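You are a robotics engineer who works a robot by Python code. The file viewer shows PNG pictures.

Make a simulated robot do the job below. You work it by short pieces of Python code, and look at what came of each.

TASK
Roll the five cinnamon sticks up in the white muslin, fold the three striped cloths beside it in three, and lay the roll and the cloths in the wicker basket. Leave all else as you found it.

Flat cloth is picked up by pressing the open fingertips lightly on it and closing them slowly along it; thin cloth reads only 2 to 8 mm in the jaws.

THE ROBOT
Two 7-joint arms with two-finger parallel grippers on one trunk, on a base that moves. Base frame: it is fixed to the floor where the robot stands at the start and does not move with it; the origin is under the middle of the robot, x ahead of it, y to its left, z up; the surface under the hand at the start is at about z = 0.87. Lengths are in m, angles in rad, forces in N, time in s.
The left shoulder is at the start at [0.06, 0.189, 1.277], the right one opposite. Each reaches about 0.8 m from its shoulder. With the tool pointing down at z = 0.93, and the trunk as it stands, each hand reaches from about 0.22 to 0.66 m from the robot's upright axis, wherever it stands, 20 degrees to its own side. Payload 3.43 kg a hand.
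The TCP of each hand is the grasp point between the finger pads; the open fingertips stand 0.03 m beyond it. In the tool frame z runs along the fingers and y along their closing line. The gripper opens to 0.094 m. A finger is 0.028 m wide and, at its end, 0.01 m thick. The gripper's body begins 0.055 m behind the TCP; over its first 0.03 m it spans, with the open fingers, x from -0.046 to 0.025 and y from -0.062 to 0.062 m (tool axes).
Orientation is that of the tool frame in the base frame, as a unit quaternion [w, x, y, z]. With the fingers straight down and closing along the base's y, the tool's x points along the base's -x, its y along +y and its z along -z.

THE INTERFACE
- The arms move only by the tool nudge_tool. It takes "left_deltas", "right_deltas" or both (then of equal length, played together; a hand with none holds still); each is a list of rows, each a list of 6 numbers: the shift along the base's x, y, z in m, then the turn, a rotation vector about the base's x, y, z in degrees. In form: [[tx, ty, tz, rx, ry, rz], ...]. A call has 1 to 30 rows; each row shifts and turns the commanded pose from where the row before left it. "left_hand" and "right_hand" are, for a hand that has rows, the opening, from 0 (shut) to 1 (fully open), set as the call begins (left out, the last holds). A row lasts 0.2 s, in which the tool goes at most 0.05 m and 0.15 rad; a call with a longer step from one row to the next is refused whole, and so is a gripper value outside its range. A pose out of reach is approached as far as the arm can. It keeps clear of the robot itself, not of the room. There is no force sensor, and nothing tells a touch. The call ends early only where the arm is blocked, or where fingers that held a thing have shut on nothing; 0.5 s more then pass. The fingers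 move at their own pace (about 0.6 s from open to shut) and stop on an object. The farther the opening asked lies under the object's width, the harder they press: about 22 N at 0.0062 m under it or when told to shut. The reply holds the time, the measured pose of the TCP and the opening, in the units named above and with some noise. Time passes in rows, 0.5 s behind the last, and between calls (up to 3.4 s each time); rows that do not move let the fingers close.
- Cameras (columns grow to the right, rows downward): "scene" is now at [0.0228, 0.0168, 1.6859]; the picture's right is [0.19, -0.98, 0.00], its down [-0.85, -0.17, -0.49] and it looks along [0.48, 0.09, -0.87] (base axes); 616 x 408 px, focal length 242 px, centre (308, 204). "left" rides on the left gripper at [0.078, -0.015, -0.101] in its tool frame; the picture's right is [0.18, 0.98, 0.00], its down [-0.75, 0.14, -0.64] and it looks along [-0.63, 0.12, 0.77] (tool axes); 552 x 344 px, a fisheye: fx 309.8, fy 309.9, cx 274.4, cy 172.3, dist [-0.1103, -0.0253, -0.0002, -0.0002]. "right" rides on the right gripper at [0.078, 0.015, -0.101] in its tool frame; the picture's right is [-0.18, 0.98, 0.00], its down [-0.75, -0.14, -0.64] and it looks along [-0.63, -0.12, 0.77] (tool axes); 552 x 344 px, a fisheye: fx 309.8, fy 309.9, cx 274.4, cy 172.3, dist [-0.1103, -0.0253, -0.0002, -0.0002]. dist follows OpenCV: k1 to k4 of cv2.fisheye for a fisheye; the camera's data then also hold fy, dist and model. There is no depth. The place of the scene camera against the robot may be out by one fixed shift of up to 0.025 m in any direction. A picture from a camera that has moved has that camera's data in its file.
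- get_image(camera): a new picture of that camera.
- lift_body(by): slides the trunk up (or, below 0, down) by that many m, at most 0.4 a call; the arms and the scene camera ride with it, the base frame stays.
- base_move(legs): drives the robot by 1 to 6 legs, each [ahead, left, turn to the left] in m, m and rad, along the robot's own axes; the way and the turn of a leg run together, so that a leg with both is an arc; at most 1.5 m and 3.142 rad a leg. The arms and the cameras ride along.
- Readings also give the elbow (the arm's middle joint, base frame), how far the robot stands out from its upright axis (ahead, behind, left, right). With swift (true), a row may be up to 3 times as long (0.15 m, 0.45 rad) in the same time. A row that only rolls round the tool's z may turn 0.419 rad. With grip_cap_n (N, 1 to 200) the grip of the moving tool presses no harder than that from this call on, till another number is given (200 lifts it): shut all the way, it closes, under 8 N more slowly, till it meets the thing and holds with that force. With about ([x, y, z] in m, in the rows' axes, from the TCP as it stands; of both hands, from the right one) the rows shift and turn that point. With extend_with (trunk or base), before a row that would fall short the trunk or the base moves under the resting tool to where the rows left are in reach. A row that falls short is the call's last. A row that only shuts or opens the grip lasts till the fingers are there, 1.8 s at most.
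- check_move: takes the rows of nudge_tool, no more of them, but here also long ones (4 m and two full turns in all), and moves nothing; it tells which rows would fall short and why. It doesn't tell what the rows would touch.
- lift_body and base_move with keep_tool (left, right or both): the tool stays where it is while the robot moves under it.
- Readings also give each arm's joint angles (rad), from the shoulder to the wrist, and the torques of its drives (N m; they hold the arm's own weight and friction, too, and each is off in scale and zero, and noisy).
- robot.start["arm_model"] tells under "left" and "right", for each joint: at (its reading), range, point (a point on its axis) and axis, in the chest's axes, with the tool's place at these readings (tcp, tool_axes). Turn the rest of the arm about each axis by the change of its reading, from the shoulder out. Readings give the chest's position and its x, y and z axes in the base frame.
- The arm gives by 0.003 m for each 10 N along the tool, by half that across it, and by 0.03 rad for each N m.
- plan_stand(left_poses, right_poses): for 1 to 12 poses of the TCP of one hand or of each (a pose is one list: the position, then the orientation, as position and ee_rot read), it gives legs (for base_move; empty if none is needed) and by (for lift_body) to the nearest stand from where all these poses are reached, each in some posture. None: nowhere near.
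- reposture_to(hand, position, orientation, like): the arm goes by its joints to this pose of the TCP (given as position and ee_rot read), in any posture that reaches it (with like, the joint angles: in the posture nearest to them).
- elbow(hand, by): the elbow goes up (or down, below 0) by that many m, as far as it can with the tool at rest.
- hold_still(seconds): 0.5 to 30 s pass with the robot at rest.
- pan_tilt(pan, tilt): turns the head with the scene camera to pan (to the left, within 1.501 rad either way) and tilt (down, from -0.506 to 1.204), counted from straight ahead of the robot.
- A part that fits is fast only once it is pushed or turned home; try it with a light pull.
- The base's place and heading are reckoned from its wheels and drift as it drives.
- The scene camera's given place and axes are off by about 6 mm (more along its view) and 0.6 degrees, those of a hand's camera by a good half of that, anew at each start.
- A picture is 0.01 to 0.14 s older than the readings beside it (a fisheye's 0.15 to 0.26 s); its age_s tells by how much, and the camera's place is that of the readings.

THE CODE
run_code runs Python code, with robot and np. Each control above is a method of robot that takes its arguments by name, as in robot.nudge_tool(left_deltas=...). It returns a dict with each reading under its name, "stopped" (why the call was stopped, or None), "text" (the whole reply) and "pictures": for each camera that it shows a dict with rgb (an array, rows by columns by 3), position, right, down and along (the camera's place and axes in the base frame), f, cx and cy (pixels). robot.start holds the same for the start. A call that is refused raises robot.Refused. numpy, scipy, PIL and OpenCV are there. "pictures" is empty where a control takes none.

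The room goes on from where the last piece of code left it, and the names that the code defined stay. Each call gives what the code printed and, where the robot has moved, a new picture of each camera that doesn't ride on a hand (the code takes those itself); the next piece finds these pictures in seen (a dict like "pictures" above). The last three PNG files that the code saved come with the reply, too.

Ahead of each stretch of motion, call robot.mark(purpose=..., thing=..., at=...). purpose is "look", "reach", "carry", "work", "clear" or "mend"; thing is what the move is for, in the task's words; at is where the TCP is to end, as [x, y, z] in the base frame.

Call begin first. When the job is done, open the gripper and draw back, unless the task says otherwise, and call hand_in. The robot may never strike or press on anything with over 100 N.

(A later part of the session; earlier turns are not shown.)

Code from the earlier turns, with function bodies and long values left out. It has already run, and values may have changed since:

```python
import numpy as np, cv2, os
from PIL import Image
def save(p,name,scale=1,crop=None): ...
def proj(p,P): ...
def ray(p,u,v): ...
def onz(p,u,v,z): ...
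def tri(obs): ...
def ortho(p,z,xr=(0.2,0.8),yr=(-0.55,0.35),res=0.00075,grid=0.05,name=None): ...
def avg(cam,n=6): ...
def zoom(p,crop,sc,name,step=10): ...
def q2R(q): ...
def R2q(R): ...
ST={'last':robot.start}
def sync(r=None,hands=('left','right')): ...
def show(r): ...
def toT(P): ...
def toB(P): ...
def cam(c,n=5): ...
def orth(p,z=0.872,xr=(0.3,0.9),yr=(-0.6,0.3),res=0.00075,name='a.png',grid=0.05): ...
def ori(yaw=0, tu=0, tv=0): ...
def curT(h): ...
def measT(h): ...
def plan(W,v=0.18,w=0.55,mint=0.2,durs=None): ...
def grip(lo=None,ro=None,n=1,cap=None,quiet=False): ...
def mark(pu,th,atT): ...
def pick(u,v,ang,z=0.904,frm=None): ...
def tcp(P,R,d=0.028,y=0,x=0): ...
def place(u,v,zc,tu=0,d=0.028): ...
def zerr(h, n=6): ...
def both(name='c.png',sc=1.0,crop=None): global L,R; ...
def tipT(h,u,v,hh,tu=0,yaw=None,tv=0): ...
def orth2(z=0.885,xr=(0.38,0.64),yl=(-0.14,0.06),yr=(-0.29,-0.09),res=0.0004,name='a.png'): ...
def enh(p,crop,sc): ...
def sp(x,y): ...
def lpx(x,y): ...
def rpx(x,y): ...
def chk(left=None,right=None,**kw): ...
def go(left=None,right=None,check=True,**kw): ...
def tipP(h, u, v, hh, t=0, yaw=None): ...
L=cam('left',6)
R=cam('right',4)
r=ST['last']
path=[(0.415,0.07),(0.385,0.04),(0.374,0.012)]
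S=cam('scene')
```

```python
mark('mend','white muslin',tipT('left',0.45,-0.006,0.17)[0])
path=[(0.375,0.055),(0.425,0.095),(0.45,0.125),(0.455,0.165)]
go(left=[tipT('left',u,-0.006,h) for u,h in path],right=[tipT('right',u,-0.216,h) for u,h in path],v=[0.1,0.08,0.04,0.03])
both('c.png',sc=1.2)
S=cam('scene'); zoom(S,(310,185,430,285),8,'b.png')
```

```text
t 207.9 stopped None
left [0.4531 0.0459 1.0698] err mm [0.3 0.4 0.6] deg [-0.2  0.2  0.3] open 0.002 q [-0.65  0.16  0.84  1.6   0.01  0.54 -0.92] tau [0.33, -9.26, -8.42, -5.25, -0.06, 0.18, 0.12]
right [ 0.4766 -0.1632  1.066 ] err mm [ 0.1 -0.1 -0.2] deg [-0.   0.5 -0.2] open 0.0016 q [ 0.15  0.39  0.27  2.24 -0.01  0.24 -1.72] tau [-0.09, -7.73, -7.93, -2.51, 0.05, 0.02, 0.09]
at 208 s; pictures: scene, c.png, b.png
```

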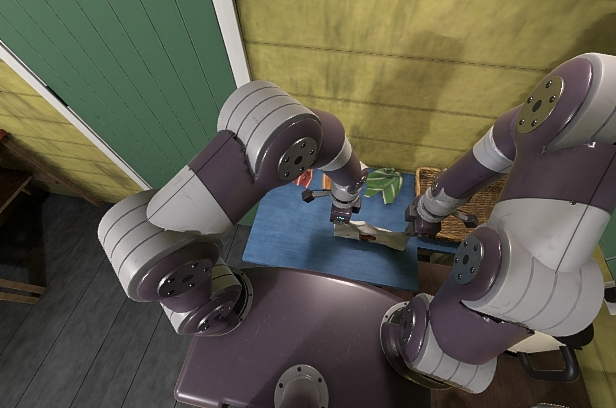

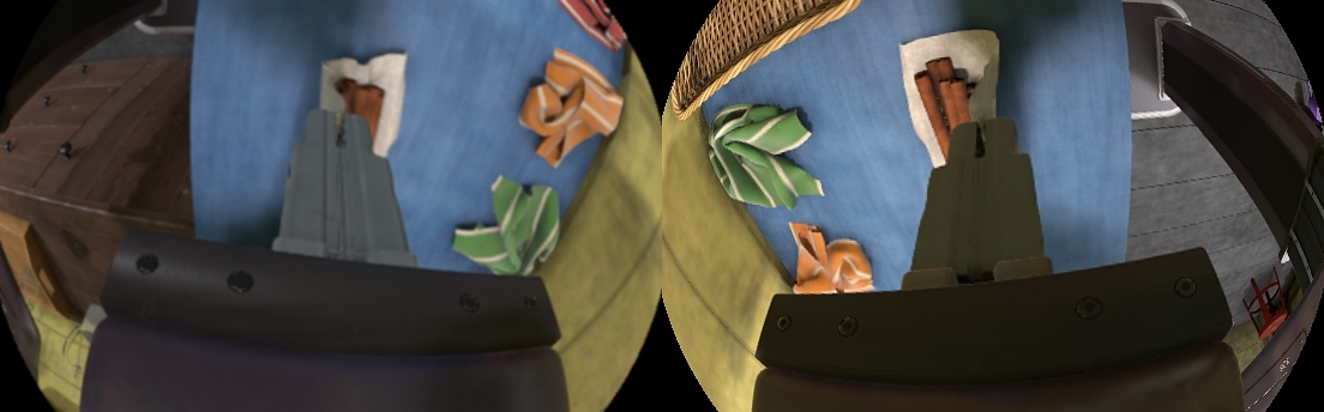

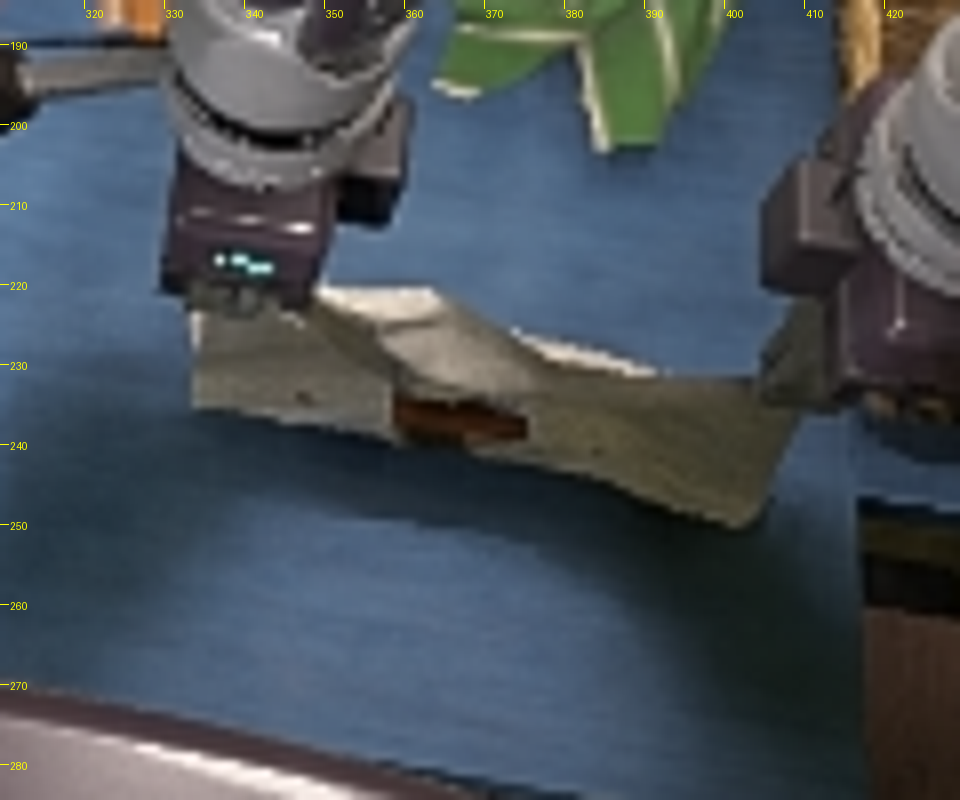

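```python
L=cam('left',6);R=cam('right',6)
Image.fromarray(np.hstack([np.array(Image.fromarray(L['rgb']).crop((245,25,365,155)).resize((660,715),Image.BICUBIC)),np.array(Image.fromarray(R['rgb']).crop((180,15,300,145)).resize((660,715),Image.BICUBIC))])).save('a.png')
S=cam('scene',8); Image.fromarray(enh(S,(325,210,415,260),13)).save('b.png')
print(ST['last']['left_joint torques'],ST['last']['right_joint torques'])
```

```text
[0.33, -9.26, -8.42, -5.25, -0.06, 0.18, 0.12] [-0.09, -7.73, -7.93, -2.51, 0.05, 0.02, 0.09]
at 208 s; pictures: a.png, b.png
```

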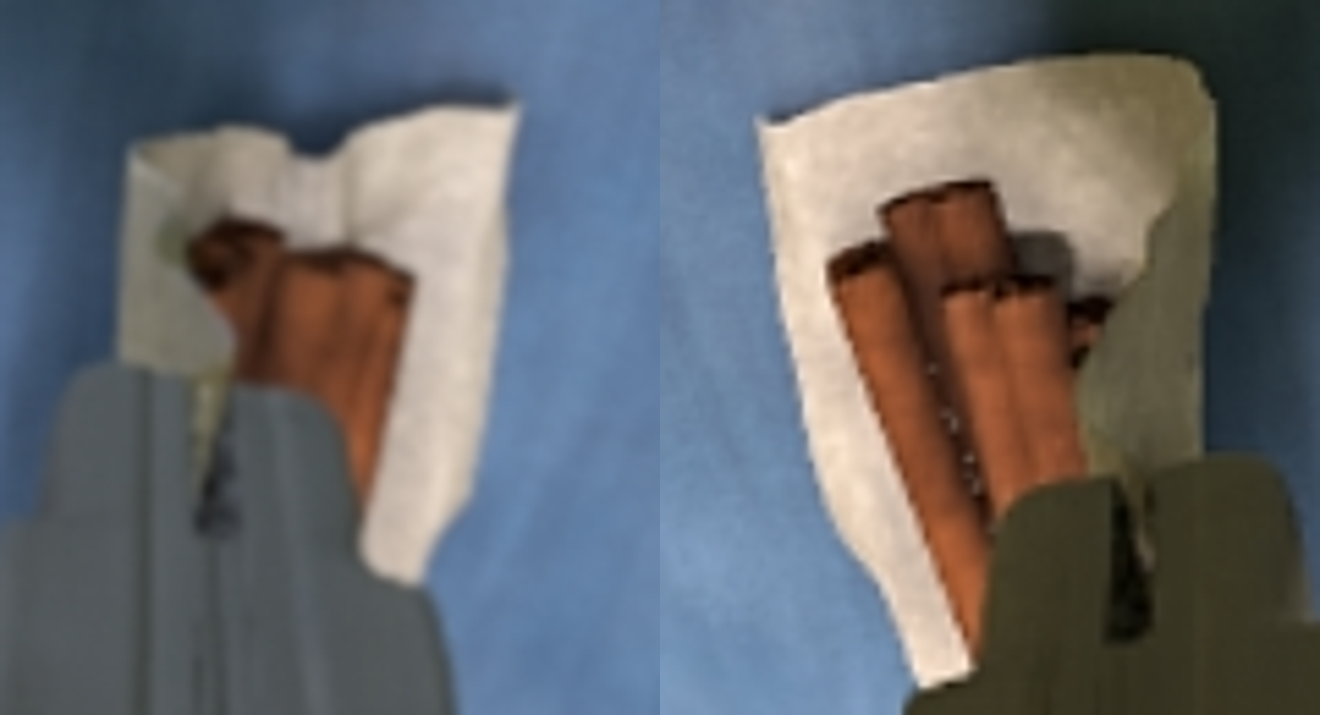

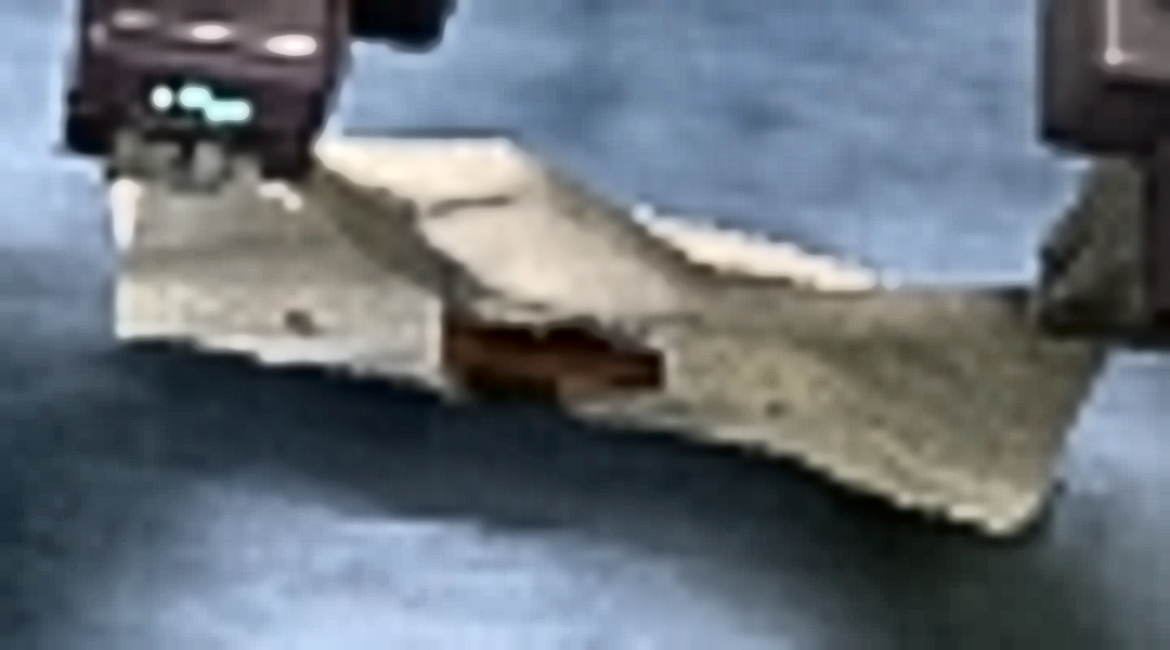

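```python
path=[(0.45,0.21),(0.44,0.245)]
go(left=[tipT('left',u,-0.006,h) for u,h in path],right=[tipT('right',u,-0.216,h) for u,h in path],v=0.035)
L=cam('left',6);R=cam('right',6)
Image.fromarray(np.hstack([np.array(Image.fromarray(L['rgb']).crop((245,0,375,140)).resize((650,700),Image.BICUBIC)),np.array(Image.fromarray(R['rgb']).crop((170,0,300,140)).resize((650,700),Image.BICUBIC))])).save('a.png')
S=cam('scene'); zoom(S,(310,185,450,285),8,'b.png')
```

```text
t 211.1 stopped None
left [0.4382 0.0437 1.15  ] err mm [ 0.3 -0.1  0.8] deg [-0.2  0.2  0.1] open 0.002 q [-0.68 -0.02  0.73  1.69  0.01  0.74 -0.89] tau [-0.29, -7.68, -7.88, -5.38, -0.09, 0.02, 0.19]
right [ 0.4616 -0.1658  1.1464] err mm [-0.  -1.   0.2] deg [-0.1  0.4 -0.3] open 0.0016 q [ 0.16  0.16  0.16  2.33 -0.01  0.5  -1.73] tau [0.23, -6.24, -7.3, -3.01, 0.03, 0.08, 0.12]
at 215 s; pictures: scene, a.png, b.png
```

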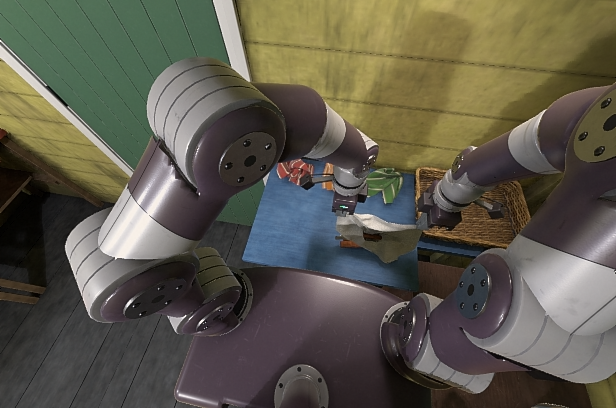

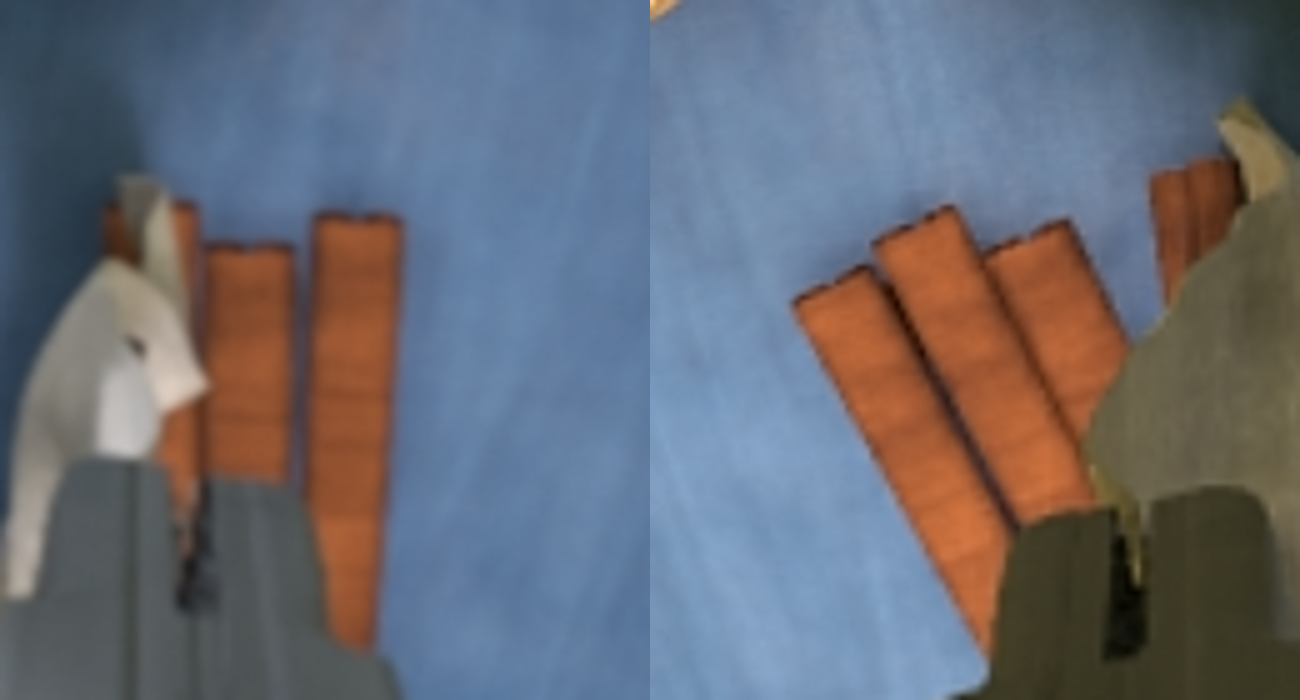

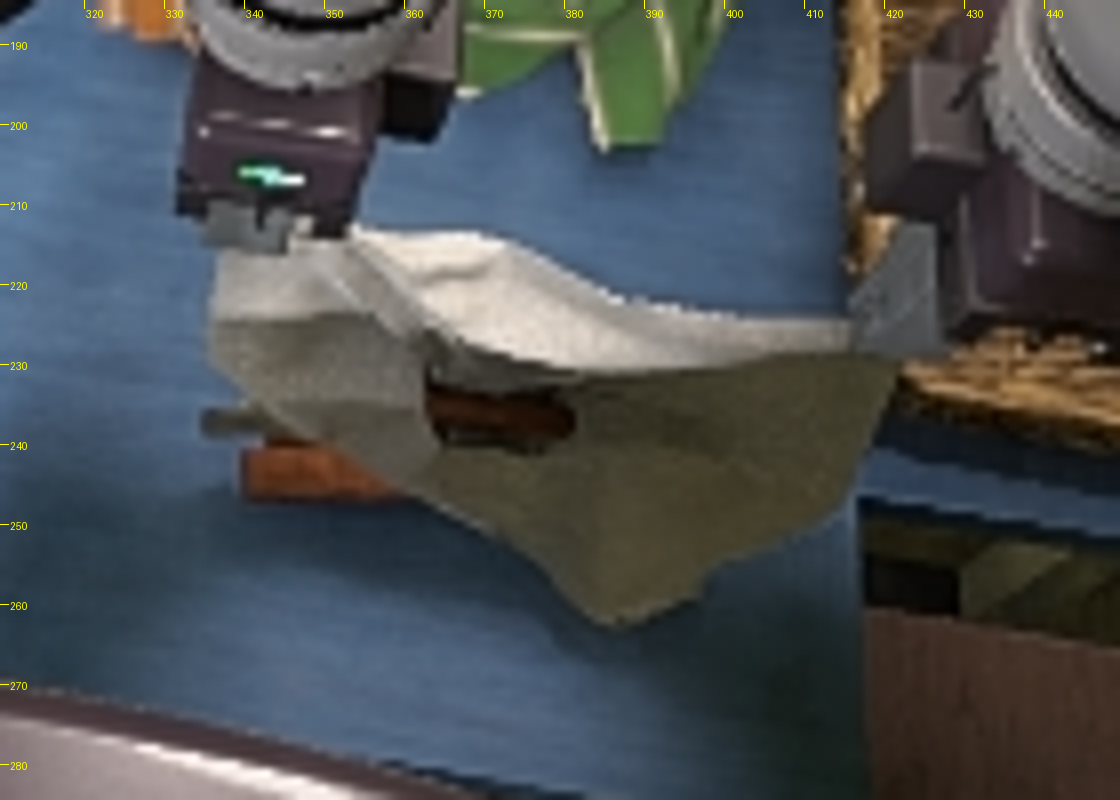

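```python
mark('mend','white muslin',tipT('left',0.385,0.215,0.012)[0])
path=[(0.47,0.05,0.262,4),(0.57,0.19,0.258,18),(0.612,0.221,0.235,24),(0.58,0.221,0.195,20),(0.49,0.221,0.115,8),(0.41,0.221,0.04,0),(0.385,0.221,0.012,0)]
lp=[tipT('left',u,-0.006+dv,h,t) for u,dv,h,t in path]; rp=[tipT('right',u,-0.216+dv,h,t) for u,dv,h,t in path]
print(chk(lp,rp,v=0.1,w=0.4))
```

```text
True
at 215 s; pictures: scene
```

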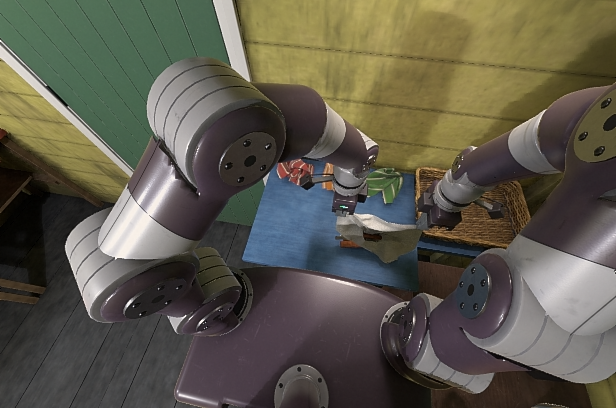

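```python
go(left=lp,right=rp,v=0.11,w=0.4)
both('c.png',sc=1.2)
S=cam('scene'); zoom(S,(235,170,415,285),7,'b.png')
```

```text
t 221.2 stopped None
left [0.3579 0.2588 0.9175] err mm [-0.3  1.6  1.3] deg [-0.   0.2  0.1] open 0.002 q [ 0.05  0.34  1.21  1.75  0.01 -0.16 -1.62] tau [0.17, -8.02, -5.07, -1.44, -0.13, 0.19, 0.19]
right [0.3808 0.0493 0.9137] err mm [-1.2  0.7  0.5] deg [ 0.2  0.2 -0.2] open 0.0016 q [-0.71  0.5   1.01  1.63 -0.38 -0.01 -0.48] tau [0.98, -8.58, -7.93, -0.46, -0.06, -0.09, 0.04]
at 221 s; pictures: scene, c.png, b.png
```

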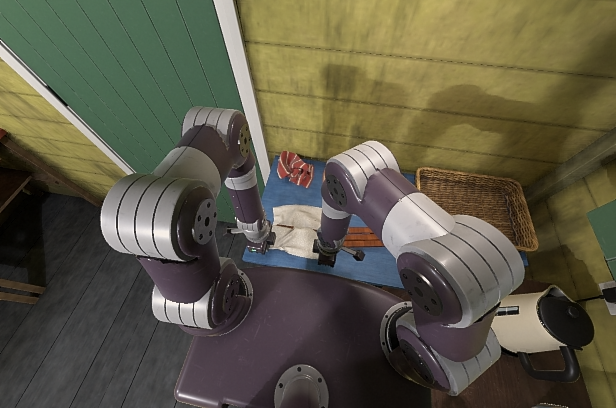

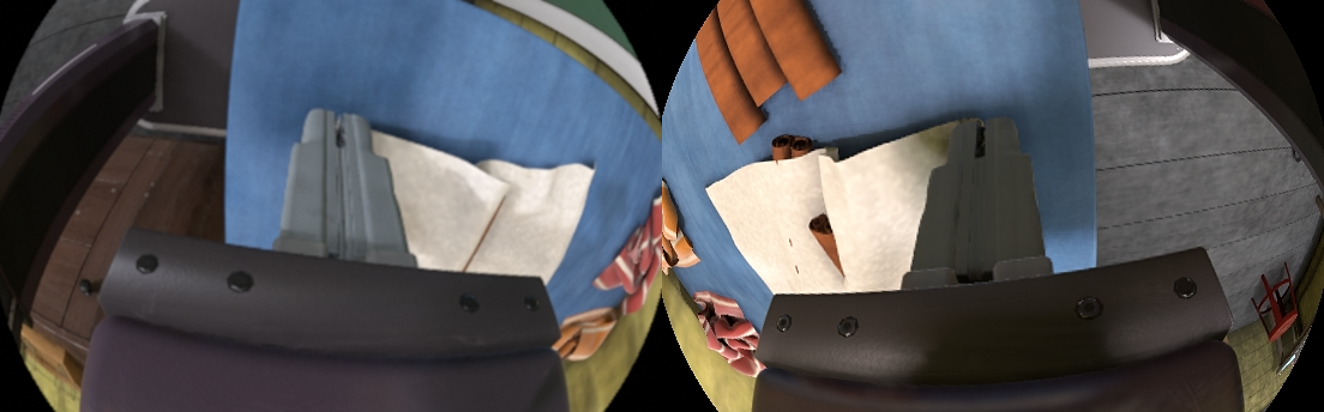

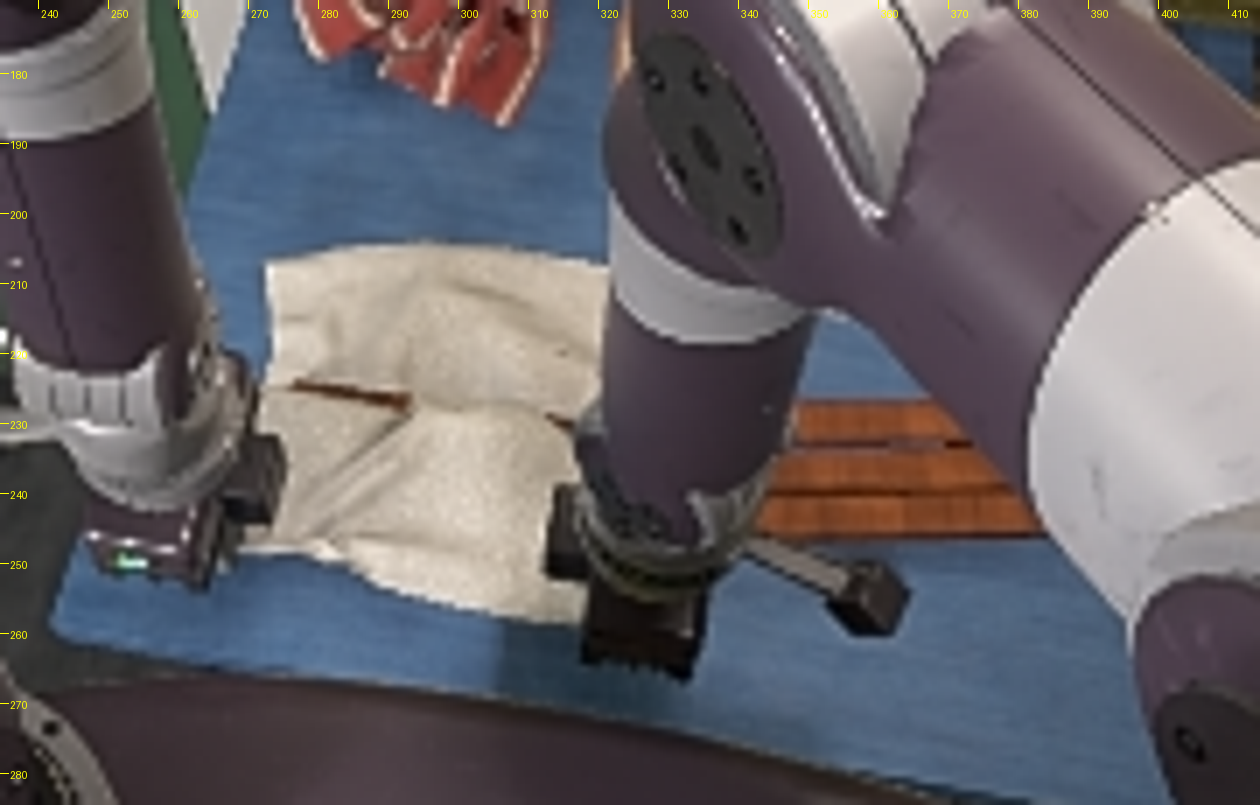

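```python
grip(lo=0.022,ro=0.022,n=1,cap=20,quiet=True)
mark('mend','cinnamon stick',tipT('right',0.50,-0.02,0.002)[0])
go(left=[tipT('left',0.39,0.215,0.04),tipT('left',0.48,0.222,0.05)],right=[tipT('right',0.39,0.005,0.04),tipT('right',0.495,-0.005,0.055)],ro=0.04,v=[0.1,0.14])
both('c.png',sc=1.2)
orth2(z=0.882,xr=(0.40,0.60),yl=(0.08,0.28),yr=(-0.08,0.12),res=0.0003)
S=cam('scene'); zoom(S,(235,170,415,285),7,'b.png')
```

```text
t 225.7 stopped None
left [0.4519 0.2754 0.9553] err mm [0.1 0.5 1.1] deg [-0.1  0.2  0.1] open 0.022 q [ 0.06  0.41  0.93  1.65  0.01  0.14 -1.63] tau [0.21, -9.82, -6.43, -3.08, -0.03, 0.01, 0.17]
right [0.492  0.0515 0.9565] err mm [-0.4  0.4  0.3] deg [-0.3  0.3 -0.2] open 0.0398 q [-0.49  0.87  0.22  1.88 -0.01  0.18 -1.07] tau [-0.18, -11.48, -8.49, -1.69, 0.03, -0.1, 0.19]
at 226 s; pictures: scene, c.png, a.png, b.png
```

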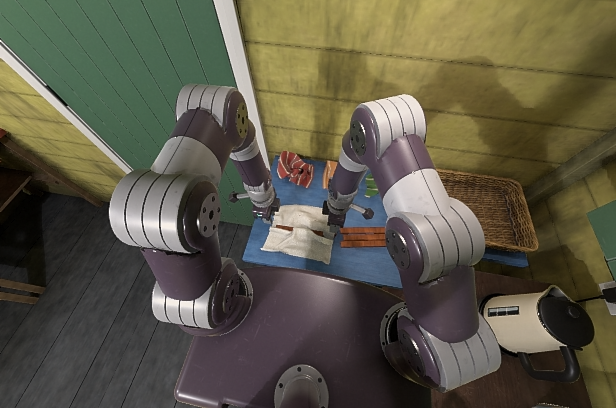

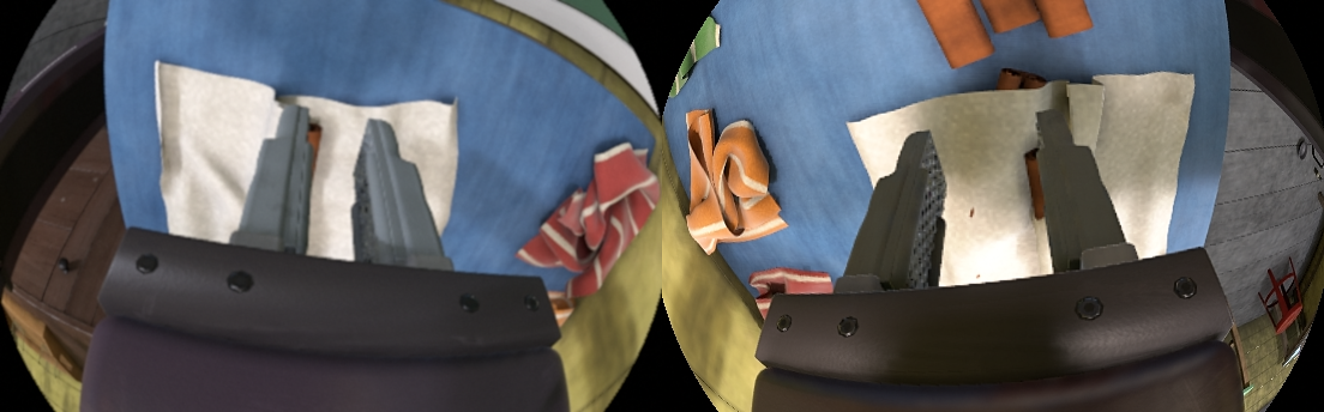

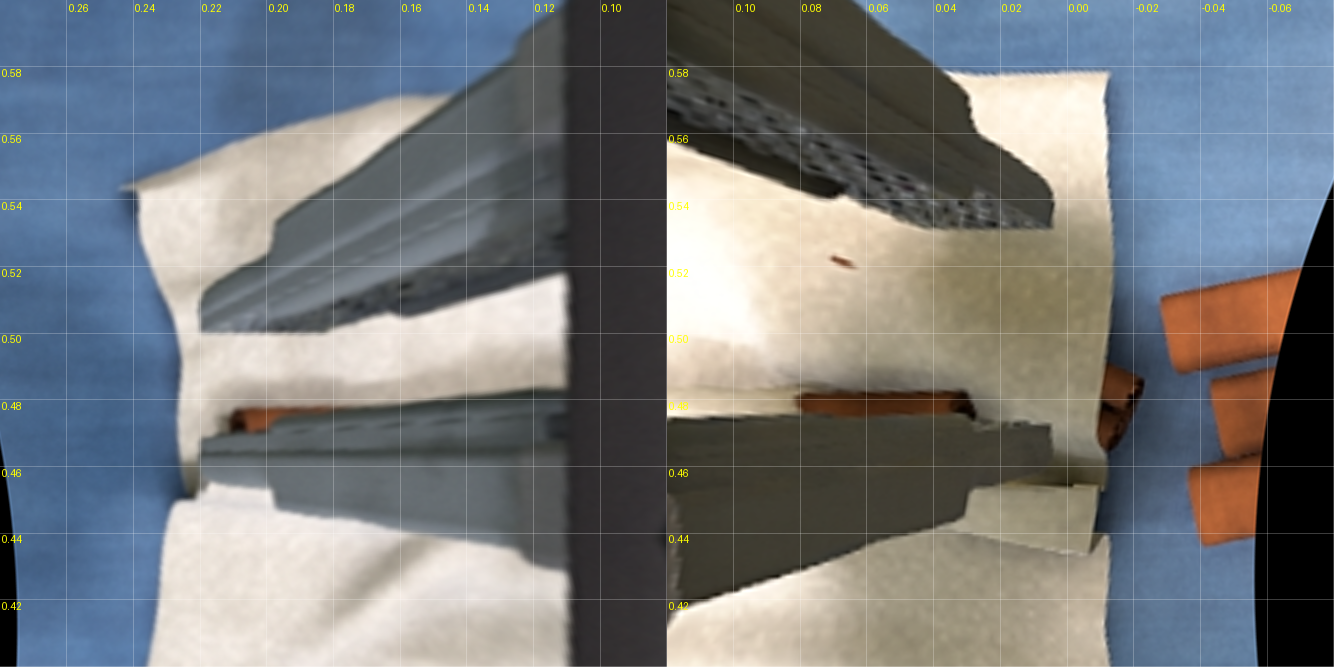

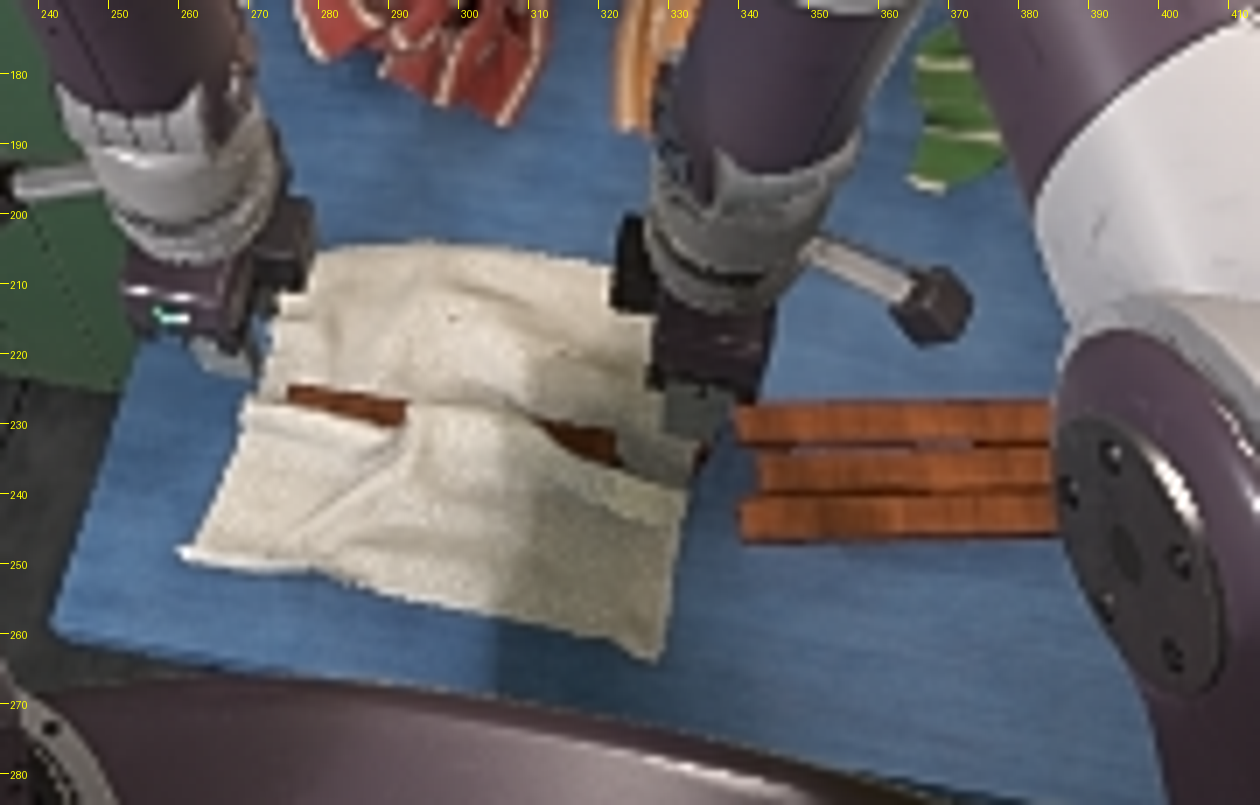

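```python
go(left=[tipT('left',0.466,0.21,0.04)],right=[tipT('right',0.470,0.035,0.04)],lo=0.045,ro=0.045,v=0.1,quiet=True)
both('c.png',sc=2.4,crop=(150,10,410,230))
orth2(z=0.884,xr=(0.42,0.54),yl=(0.12,0.26),yr=(-0.03,0.11),res=0.00021)
```

```text
at 227 s; pictures: scene, c.png, a.png
```

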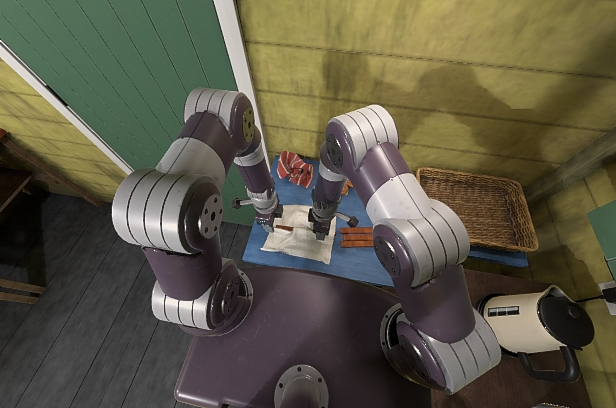

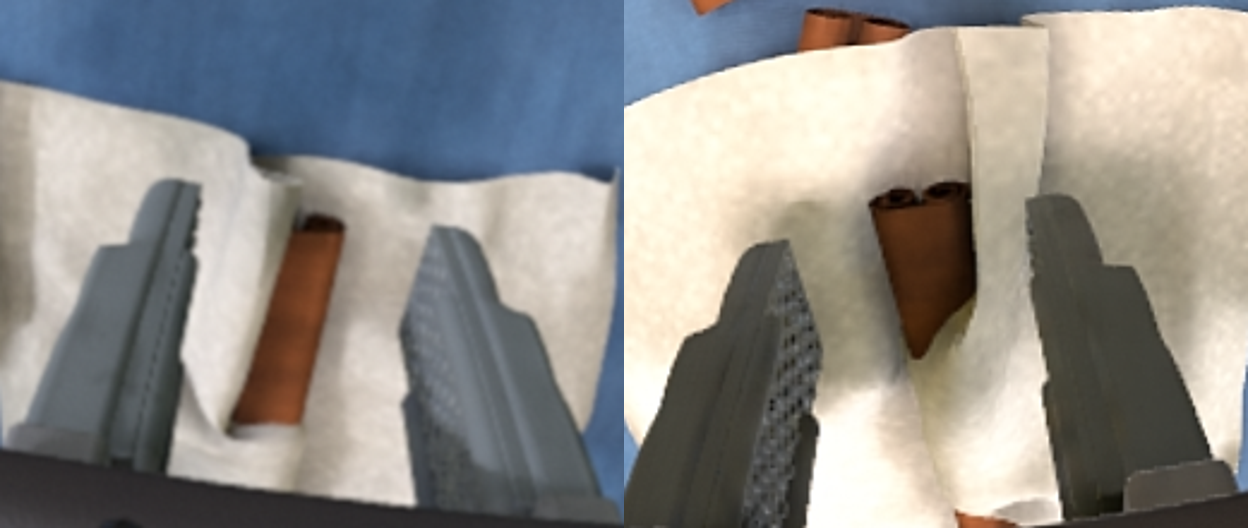

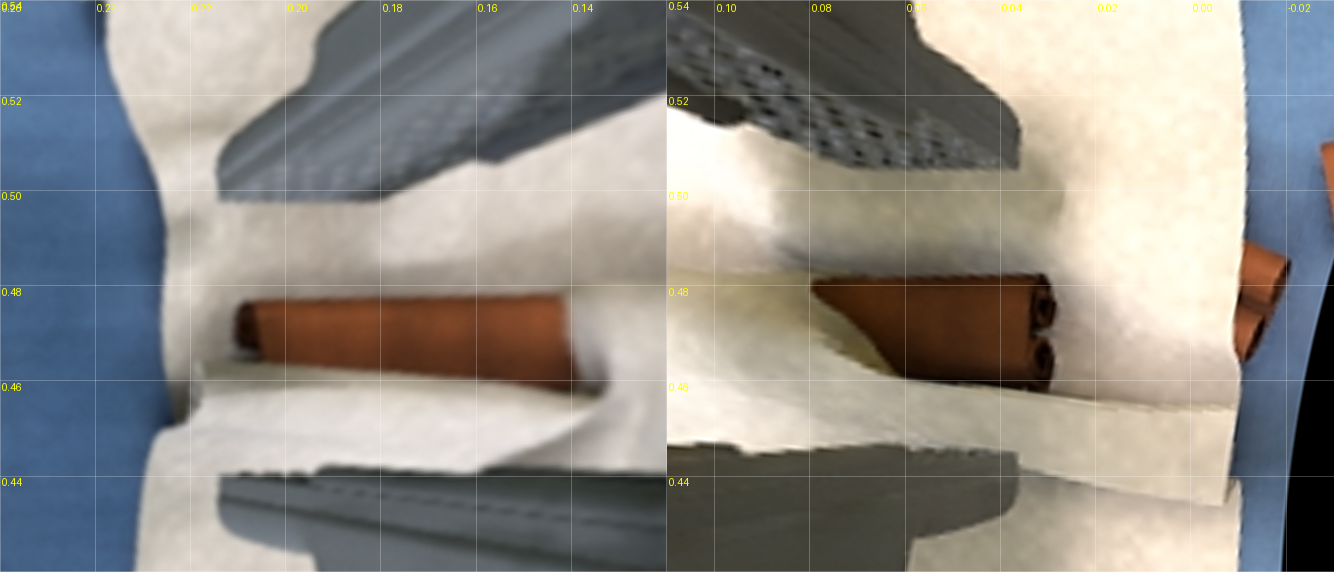

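```python
mark('mend','cinnamon stick',tipT('left',0.4905,0.285,0.0112)[0])
go(left=[tipT('left',0.4905,0.165,0.03),tipT('left',0.4905,0.163,0.0125)],right=[tipT('right',0.456,0.008,0.03),tipT('right',0.456,0.008,0.001)],lo=0.03,ro=0.0,v=[0.07,0.04],quiet=True)
print(zerr('left',3),zerr('right',3))
both('c.png',sc=2.4,crop=(150,10,410,230))
```

```text
[-0.5  1.   1.6] [1.  0.6 0.2]
at 229 s; pictures: scene, c.png
```

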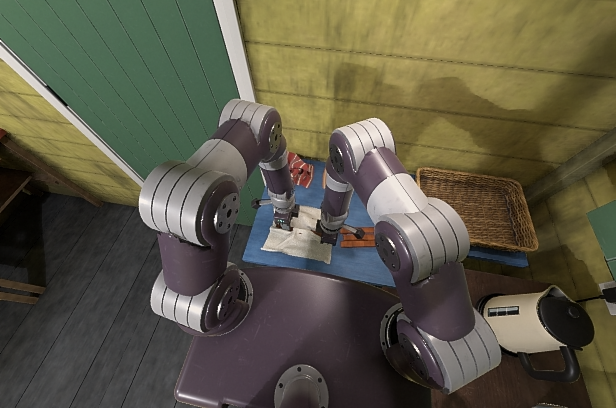

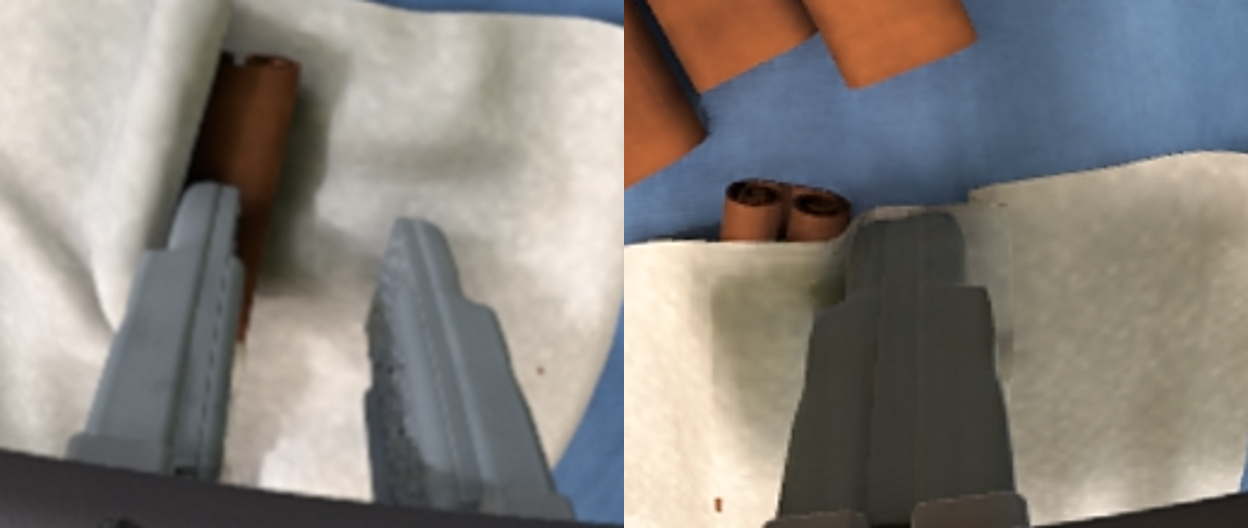

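```python
go(left=[tipT('left',0.4905,0.163,0.0117)],right=[tipT('right',0.456,0.008,-0.0022)],durs=[0.4],quiet=True)
print(zerr('left',3),zerr('right',3))
go(left=[tipT('left',0.490,0.205,0.0117)],v=0.03)
both('c.png',sc=2.4,crop=(150,10,410,230))
S=cam('scene'); zoom(S,(235,170,415,285),7,'b.png')
```

```text
[-0.4  0.6  1.5] [1.4 0.8 3. ]
t 232.1 stopped None
left [0.4633 0.2603 0.9169] err mm [-0.3  1.1  1. ] deg [-0.3  0.2  0.1] open 0.0299 q [ 0.    0.56  0.93  1.53  0.03  0.11 -1.59] tau [0.18, -10.4, -6.2, -3.04, -0.11, 0.01, 0.2]
right [0.4517 0.0596 0.9013] err mm [-0.5  0.   2.3] deg [ 0.1  0.2 -0.2] open 0.0 q [-0.58  0.94  0.38  1.81  0.17  0.02 -1.17] tau [0.94, -8.67, -6.82, -1.03, -0.02, -0.24, 0.16]
at 233 s; pictures: scene, c.png, b.png
```

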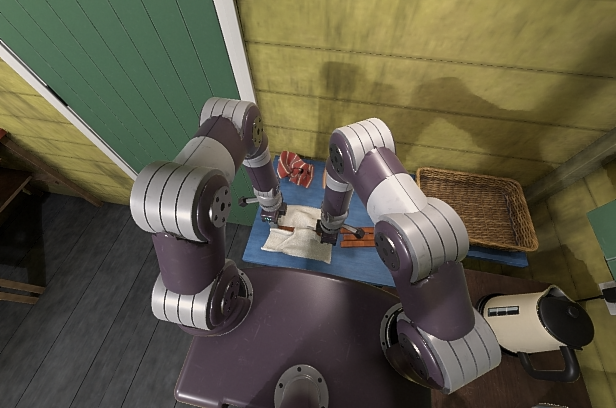

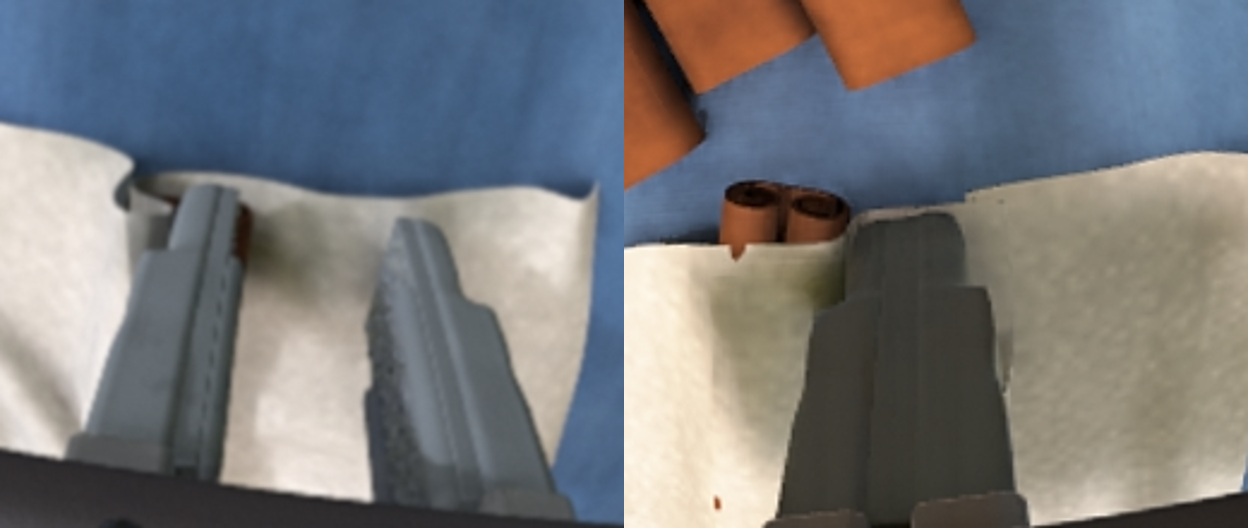

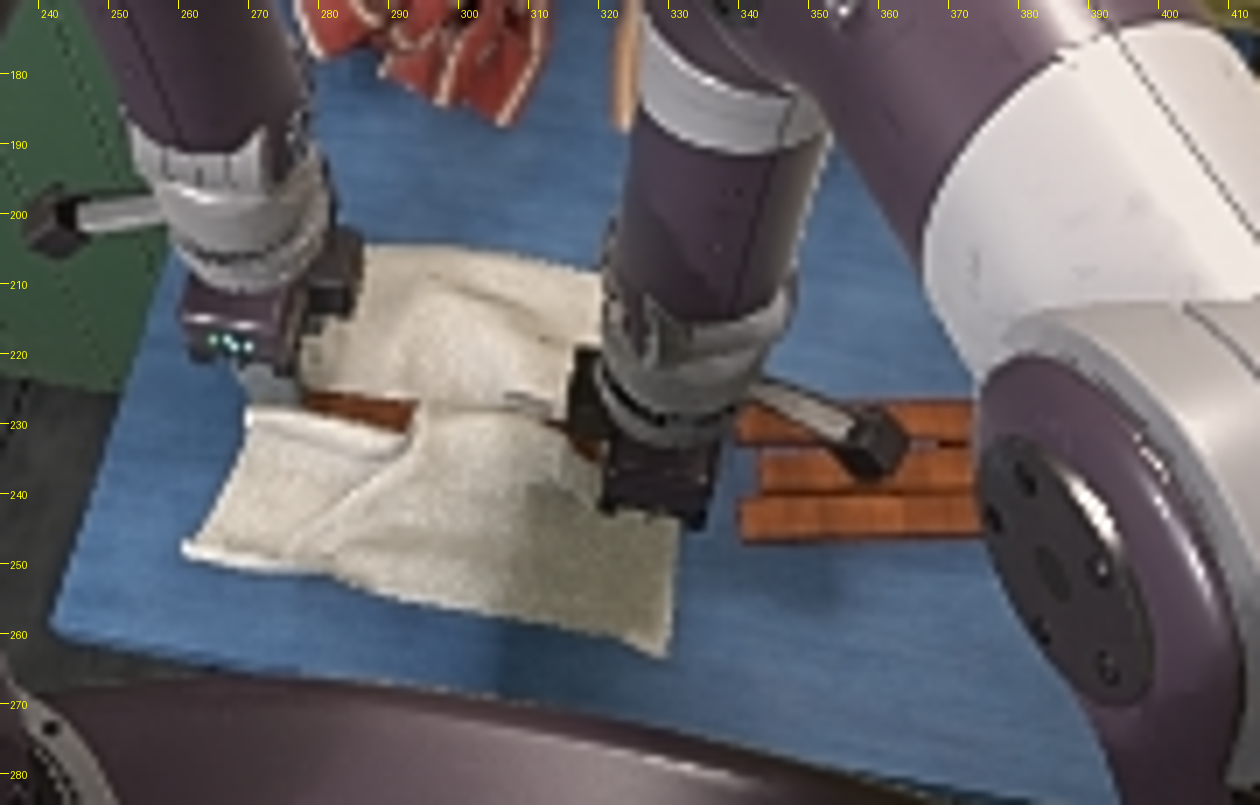

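```python
go(left=[tipT('left',0.488,0.202,0.0135),tipT('left',0.461,0.202,0.0135),tipT('left',0.464,0.202,0.002)],lo=0.036,v=[0.03,0.04,0.03],quiet=True)
print(zerr('left',3))
L=cam('left',3); zoom(L,(180,40,380,200),4,'a.png')
r=grip(lo=0,cap=12,n=1)
L=cam('left',3); zoom(L,(180,40,380,200),4,'b.png')
```

```text
[-1.6  1.1  1.1]
t 235.8 stopped None
left [0.4375 0.2538 0.9076] err mm [-0.7  0.6  1.4] deg [-0.2 -0.   0.1] open 0.023 q [-0.01  0.45  1.13  1.49  0.04  0.07 -1.59] tau [0.35, -9.24, -6.42, -2.95, -0.11, 0.11, 0.17]
right [0.4517 0.0596 0.9013] err mm [-0.5  0.   2.3] deg [ 0.1  0.2 -0.2] open 0.0 q [-0.58  0.95  0.34  1.83  0.18  0.02 -1.18] tau [0.65, -9.22, -6.37, -1.14, 0.01, -0.11, 0.08]
at 236 s; pictures: scene, a.png, b.png
```

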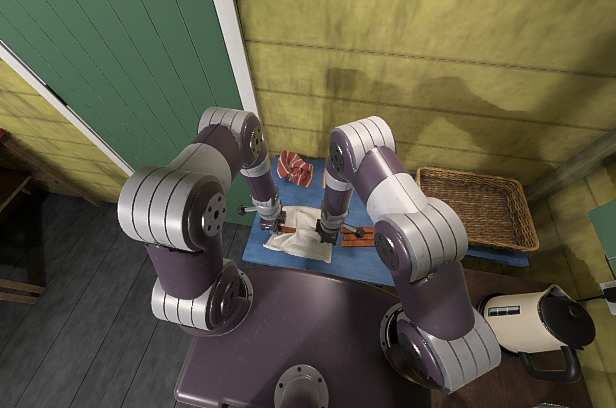

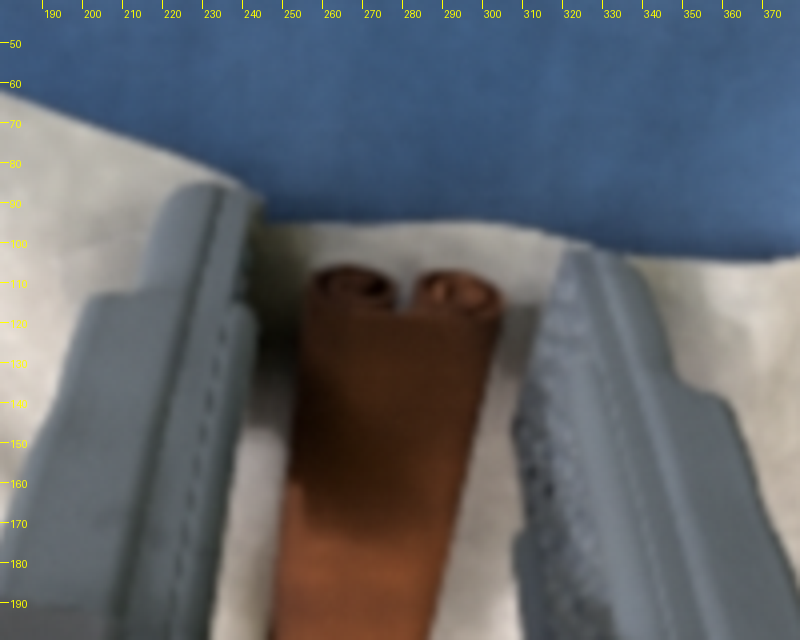

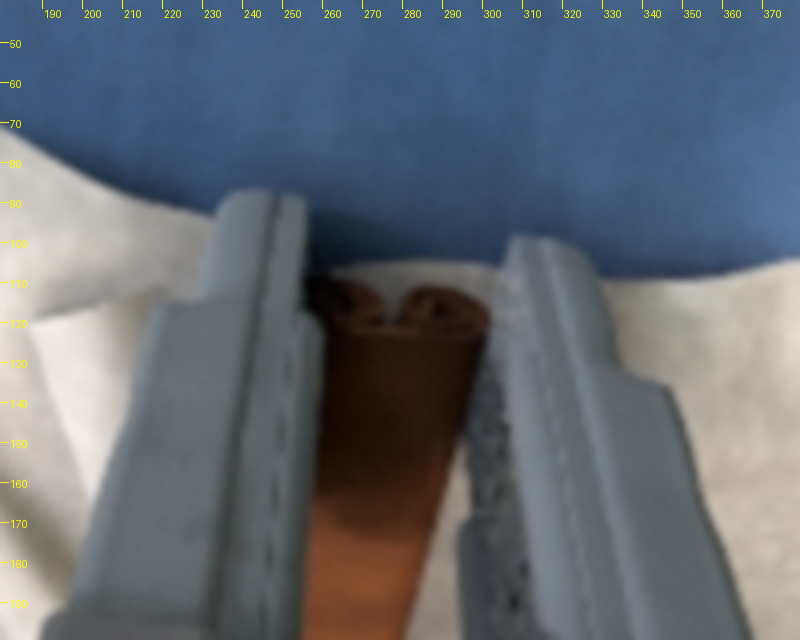

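```python
mark('mend','cinnamon stick',tipT('left',0.461,0.345,0.006)[0])
go(left=[tipT('left',0.4638,0.21,0.004),tipT('left',0.463,0.26,0.004)],lo=0,cap=20,v=0.03)
both('c.png',sc=1.2)
S=cam('scene'); zoom(S,(235,170,415,285),7,'b.png')
```

```text
t 238.3 stopped None
left [0.4304 0.3115 0.9095] err mm [-0.2  0.8  1.3] deg [0.1 0.2 0.1] open 0.0227 q [ 0.19  0.45  1.13  1.47 -0.03  0.1  -1.73] tau [0.49, -9.99, -5.93, -3.07, -0.08, 0.1, 0.18]
right [0.4521 0.06   0.9012] err mm [-0.1  0.4  2.2] deg [ 0.1  0.2 -0.2] open 0.0 q [-0.58  0.94  0.35  1.83  0.18  0.02 -1.18] tau [1.01, -8.74, -6.74, -0.67, -0.09, -0.13, 0.18]
at 241 s; pictures: scene, c.png, b.png
```

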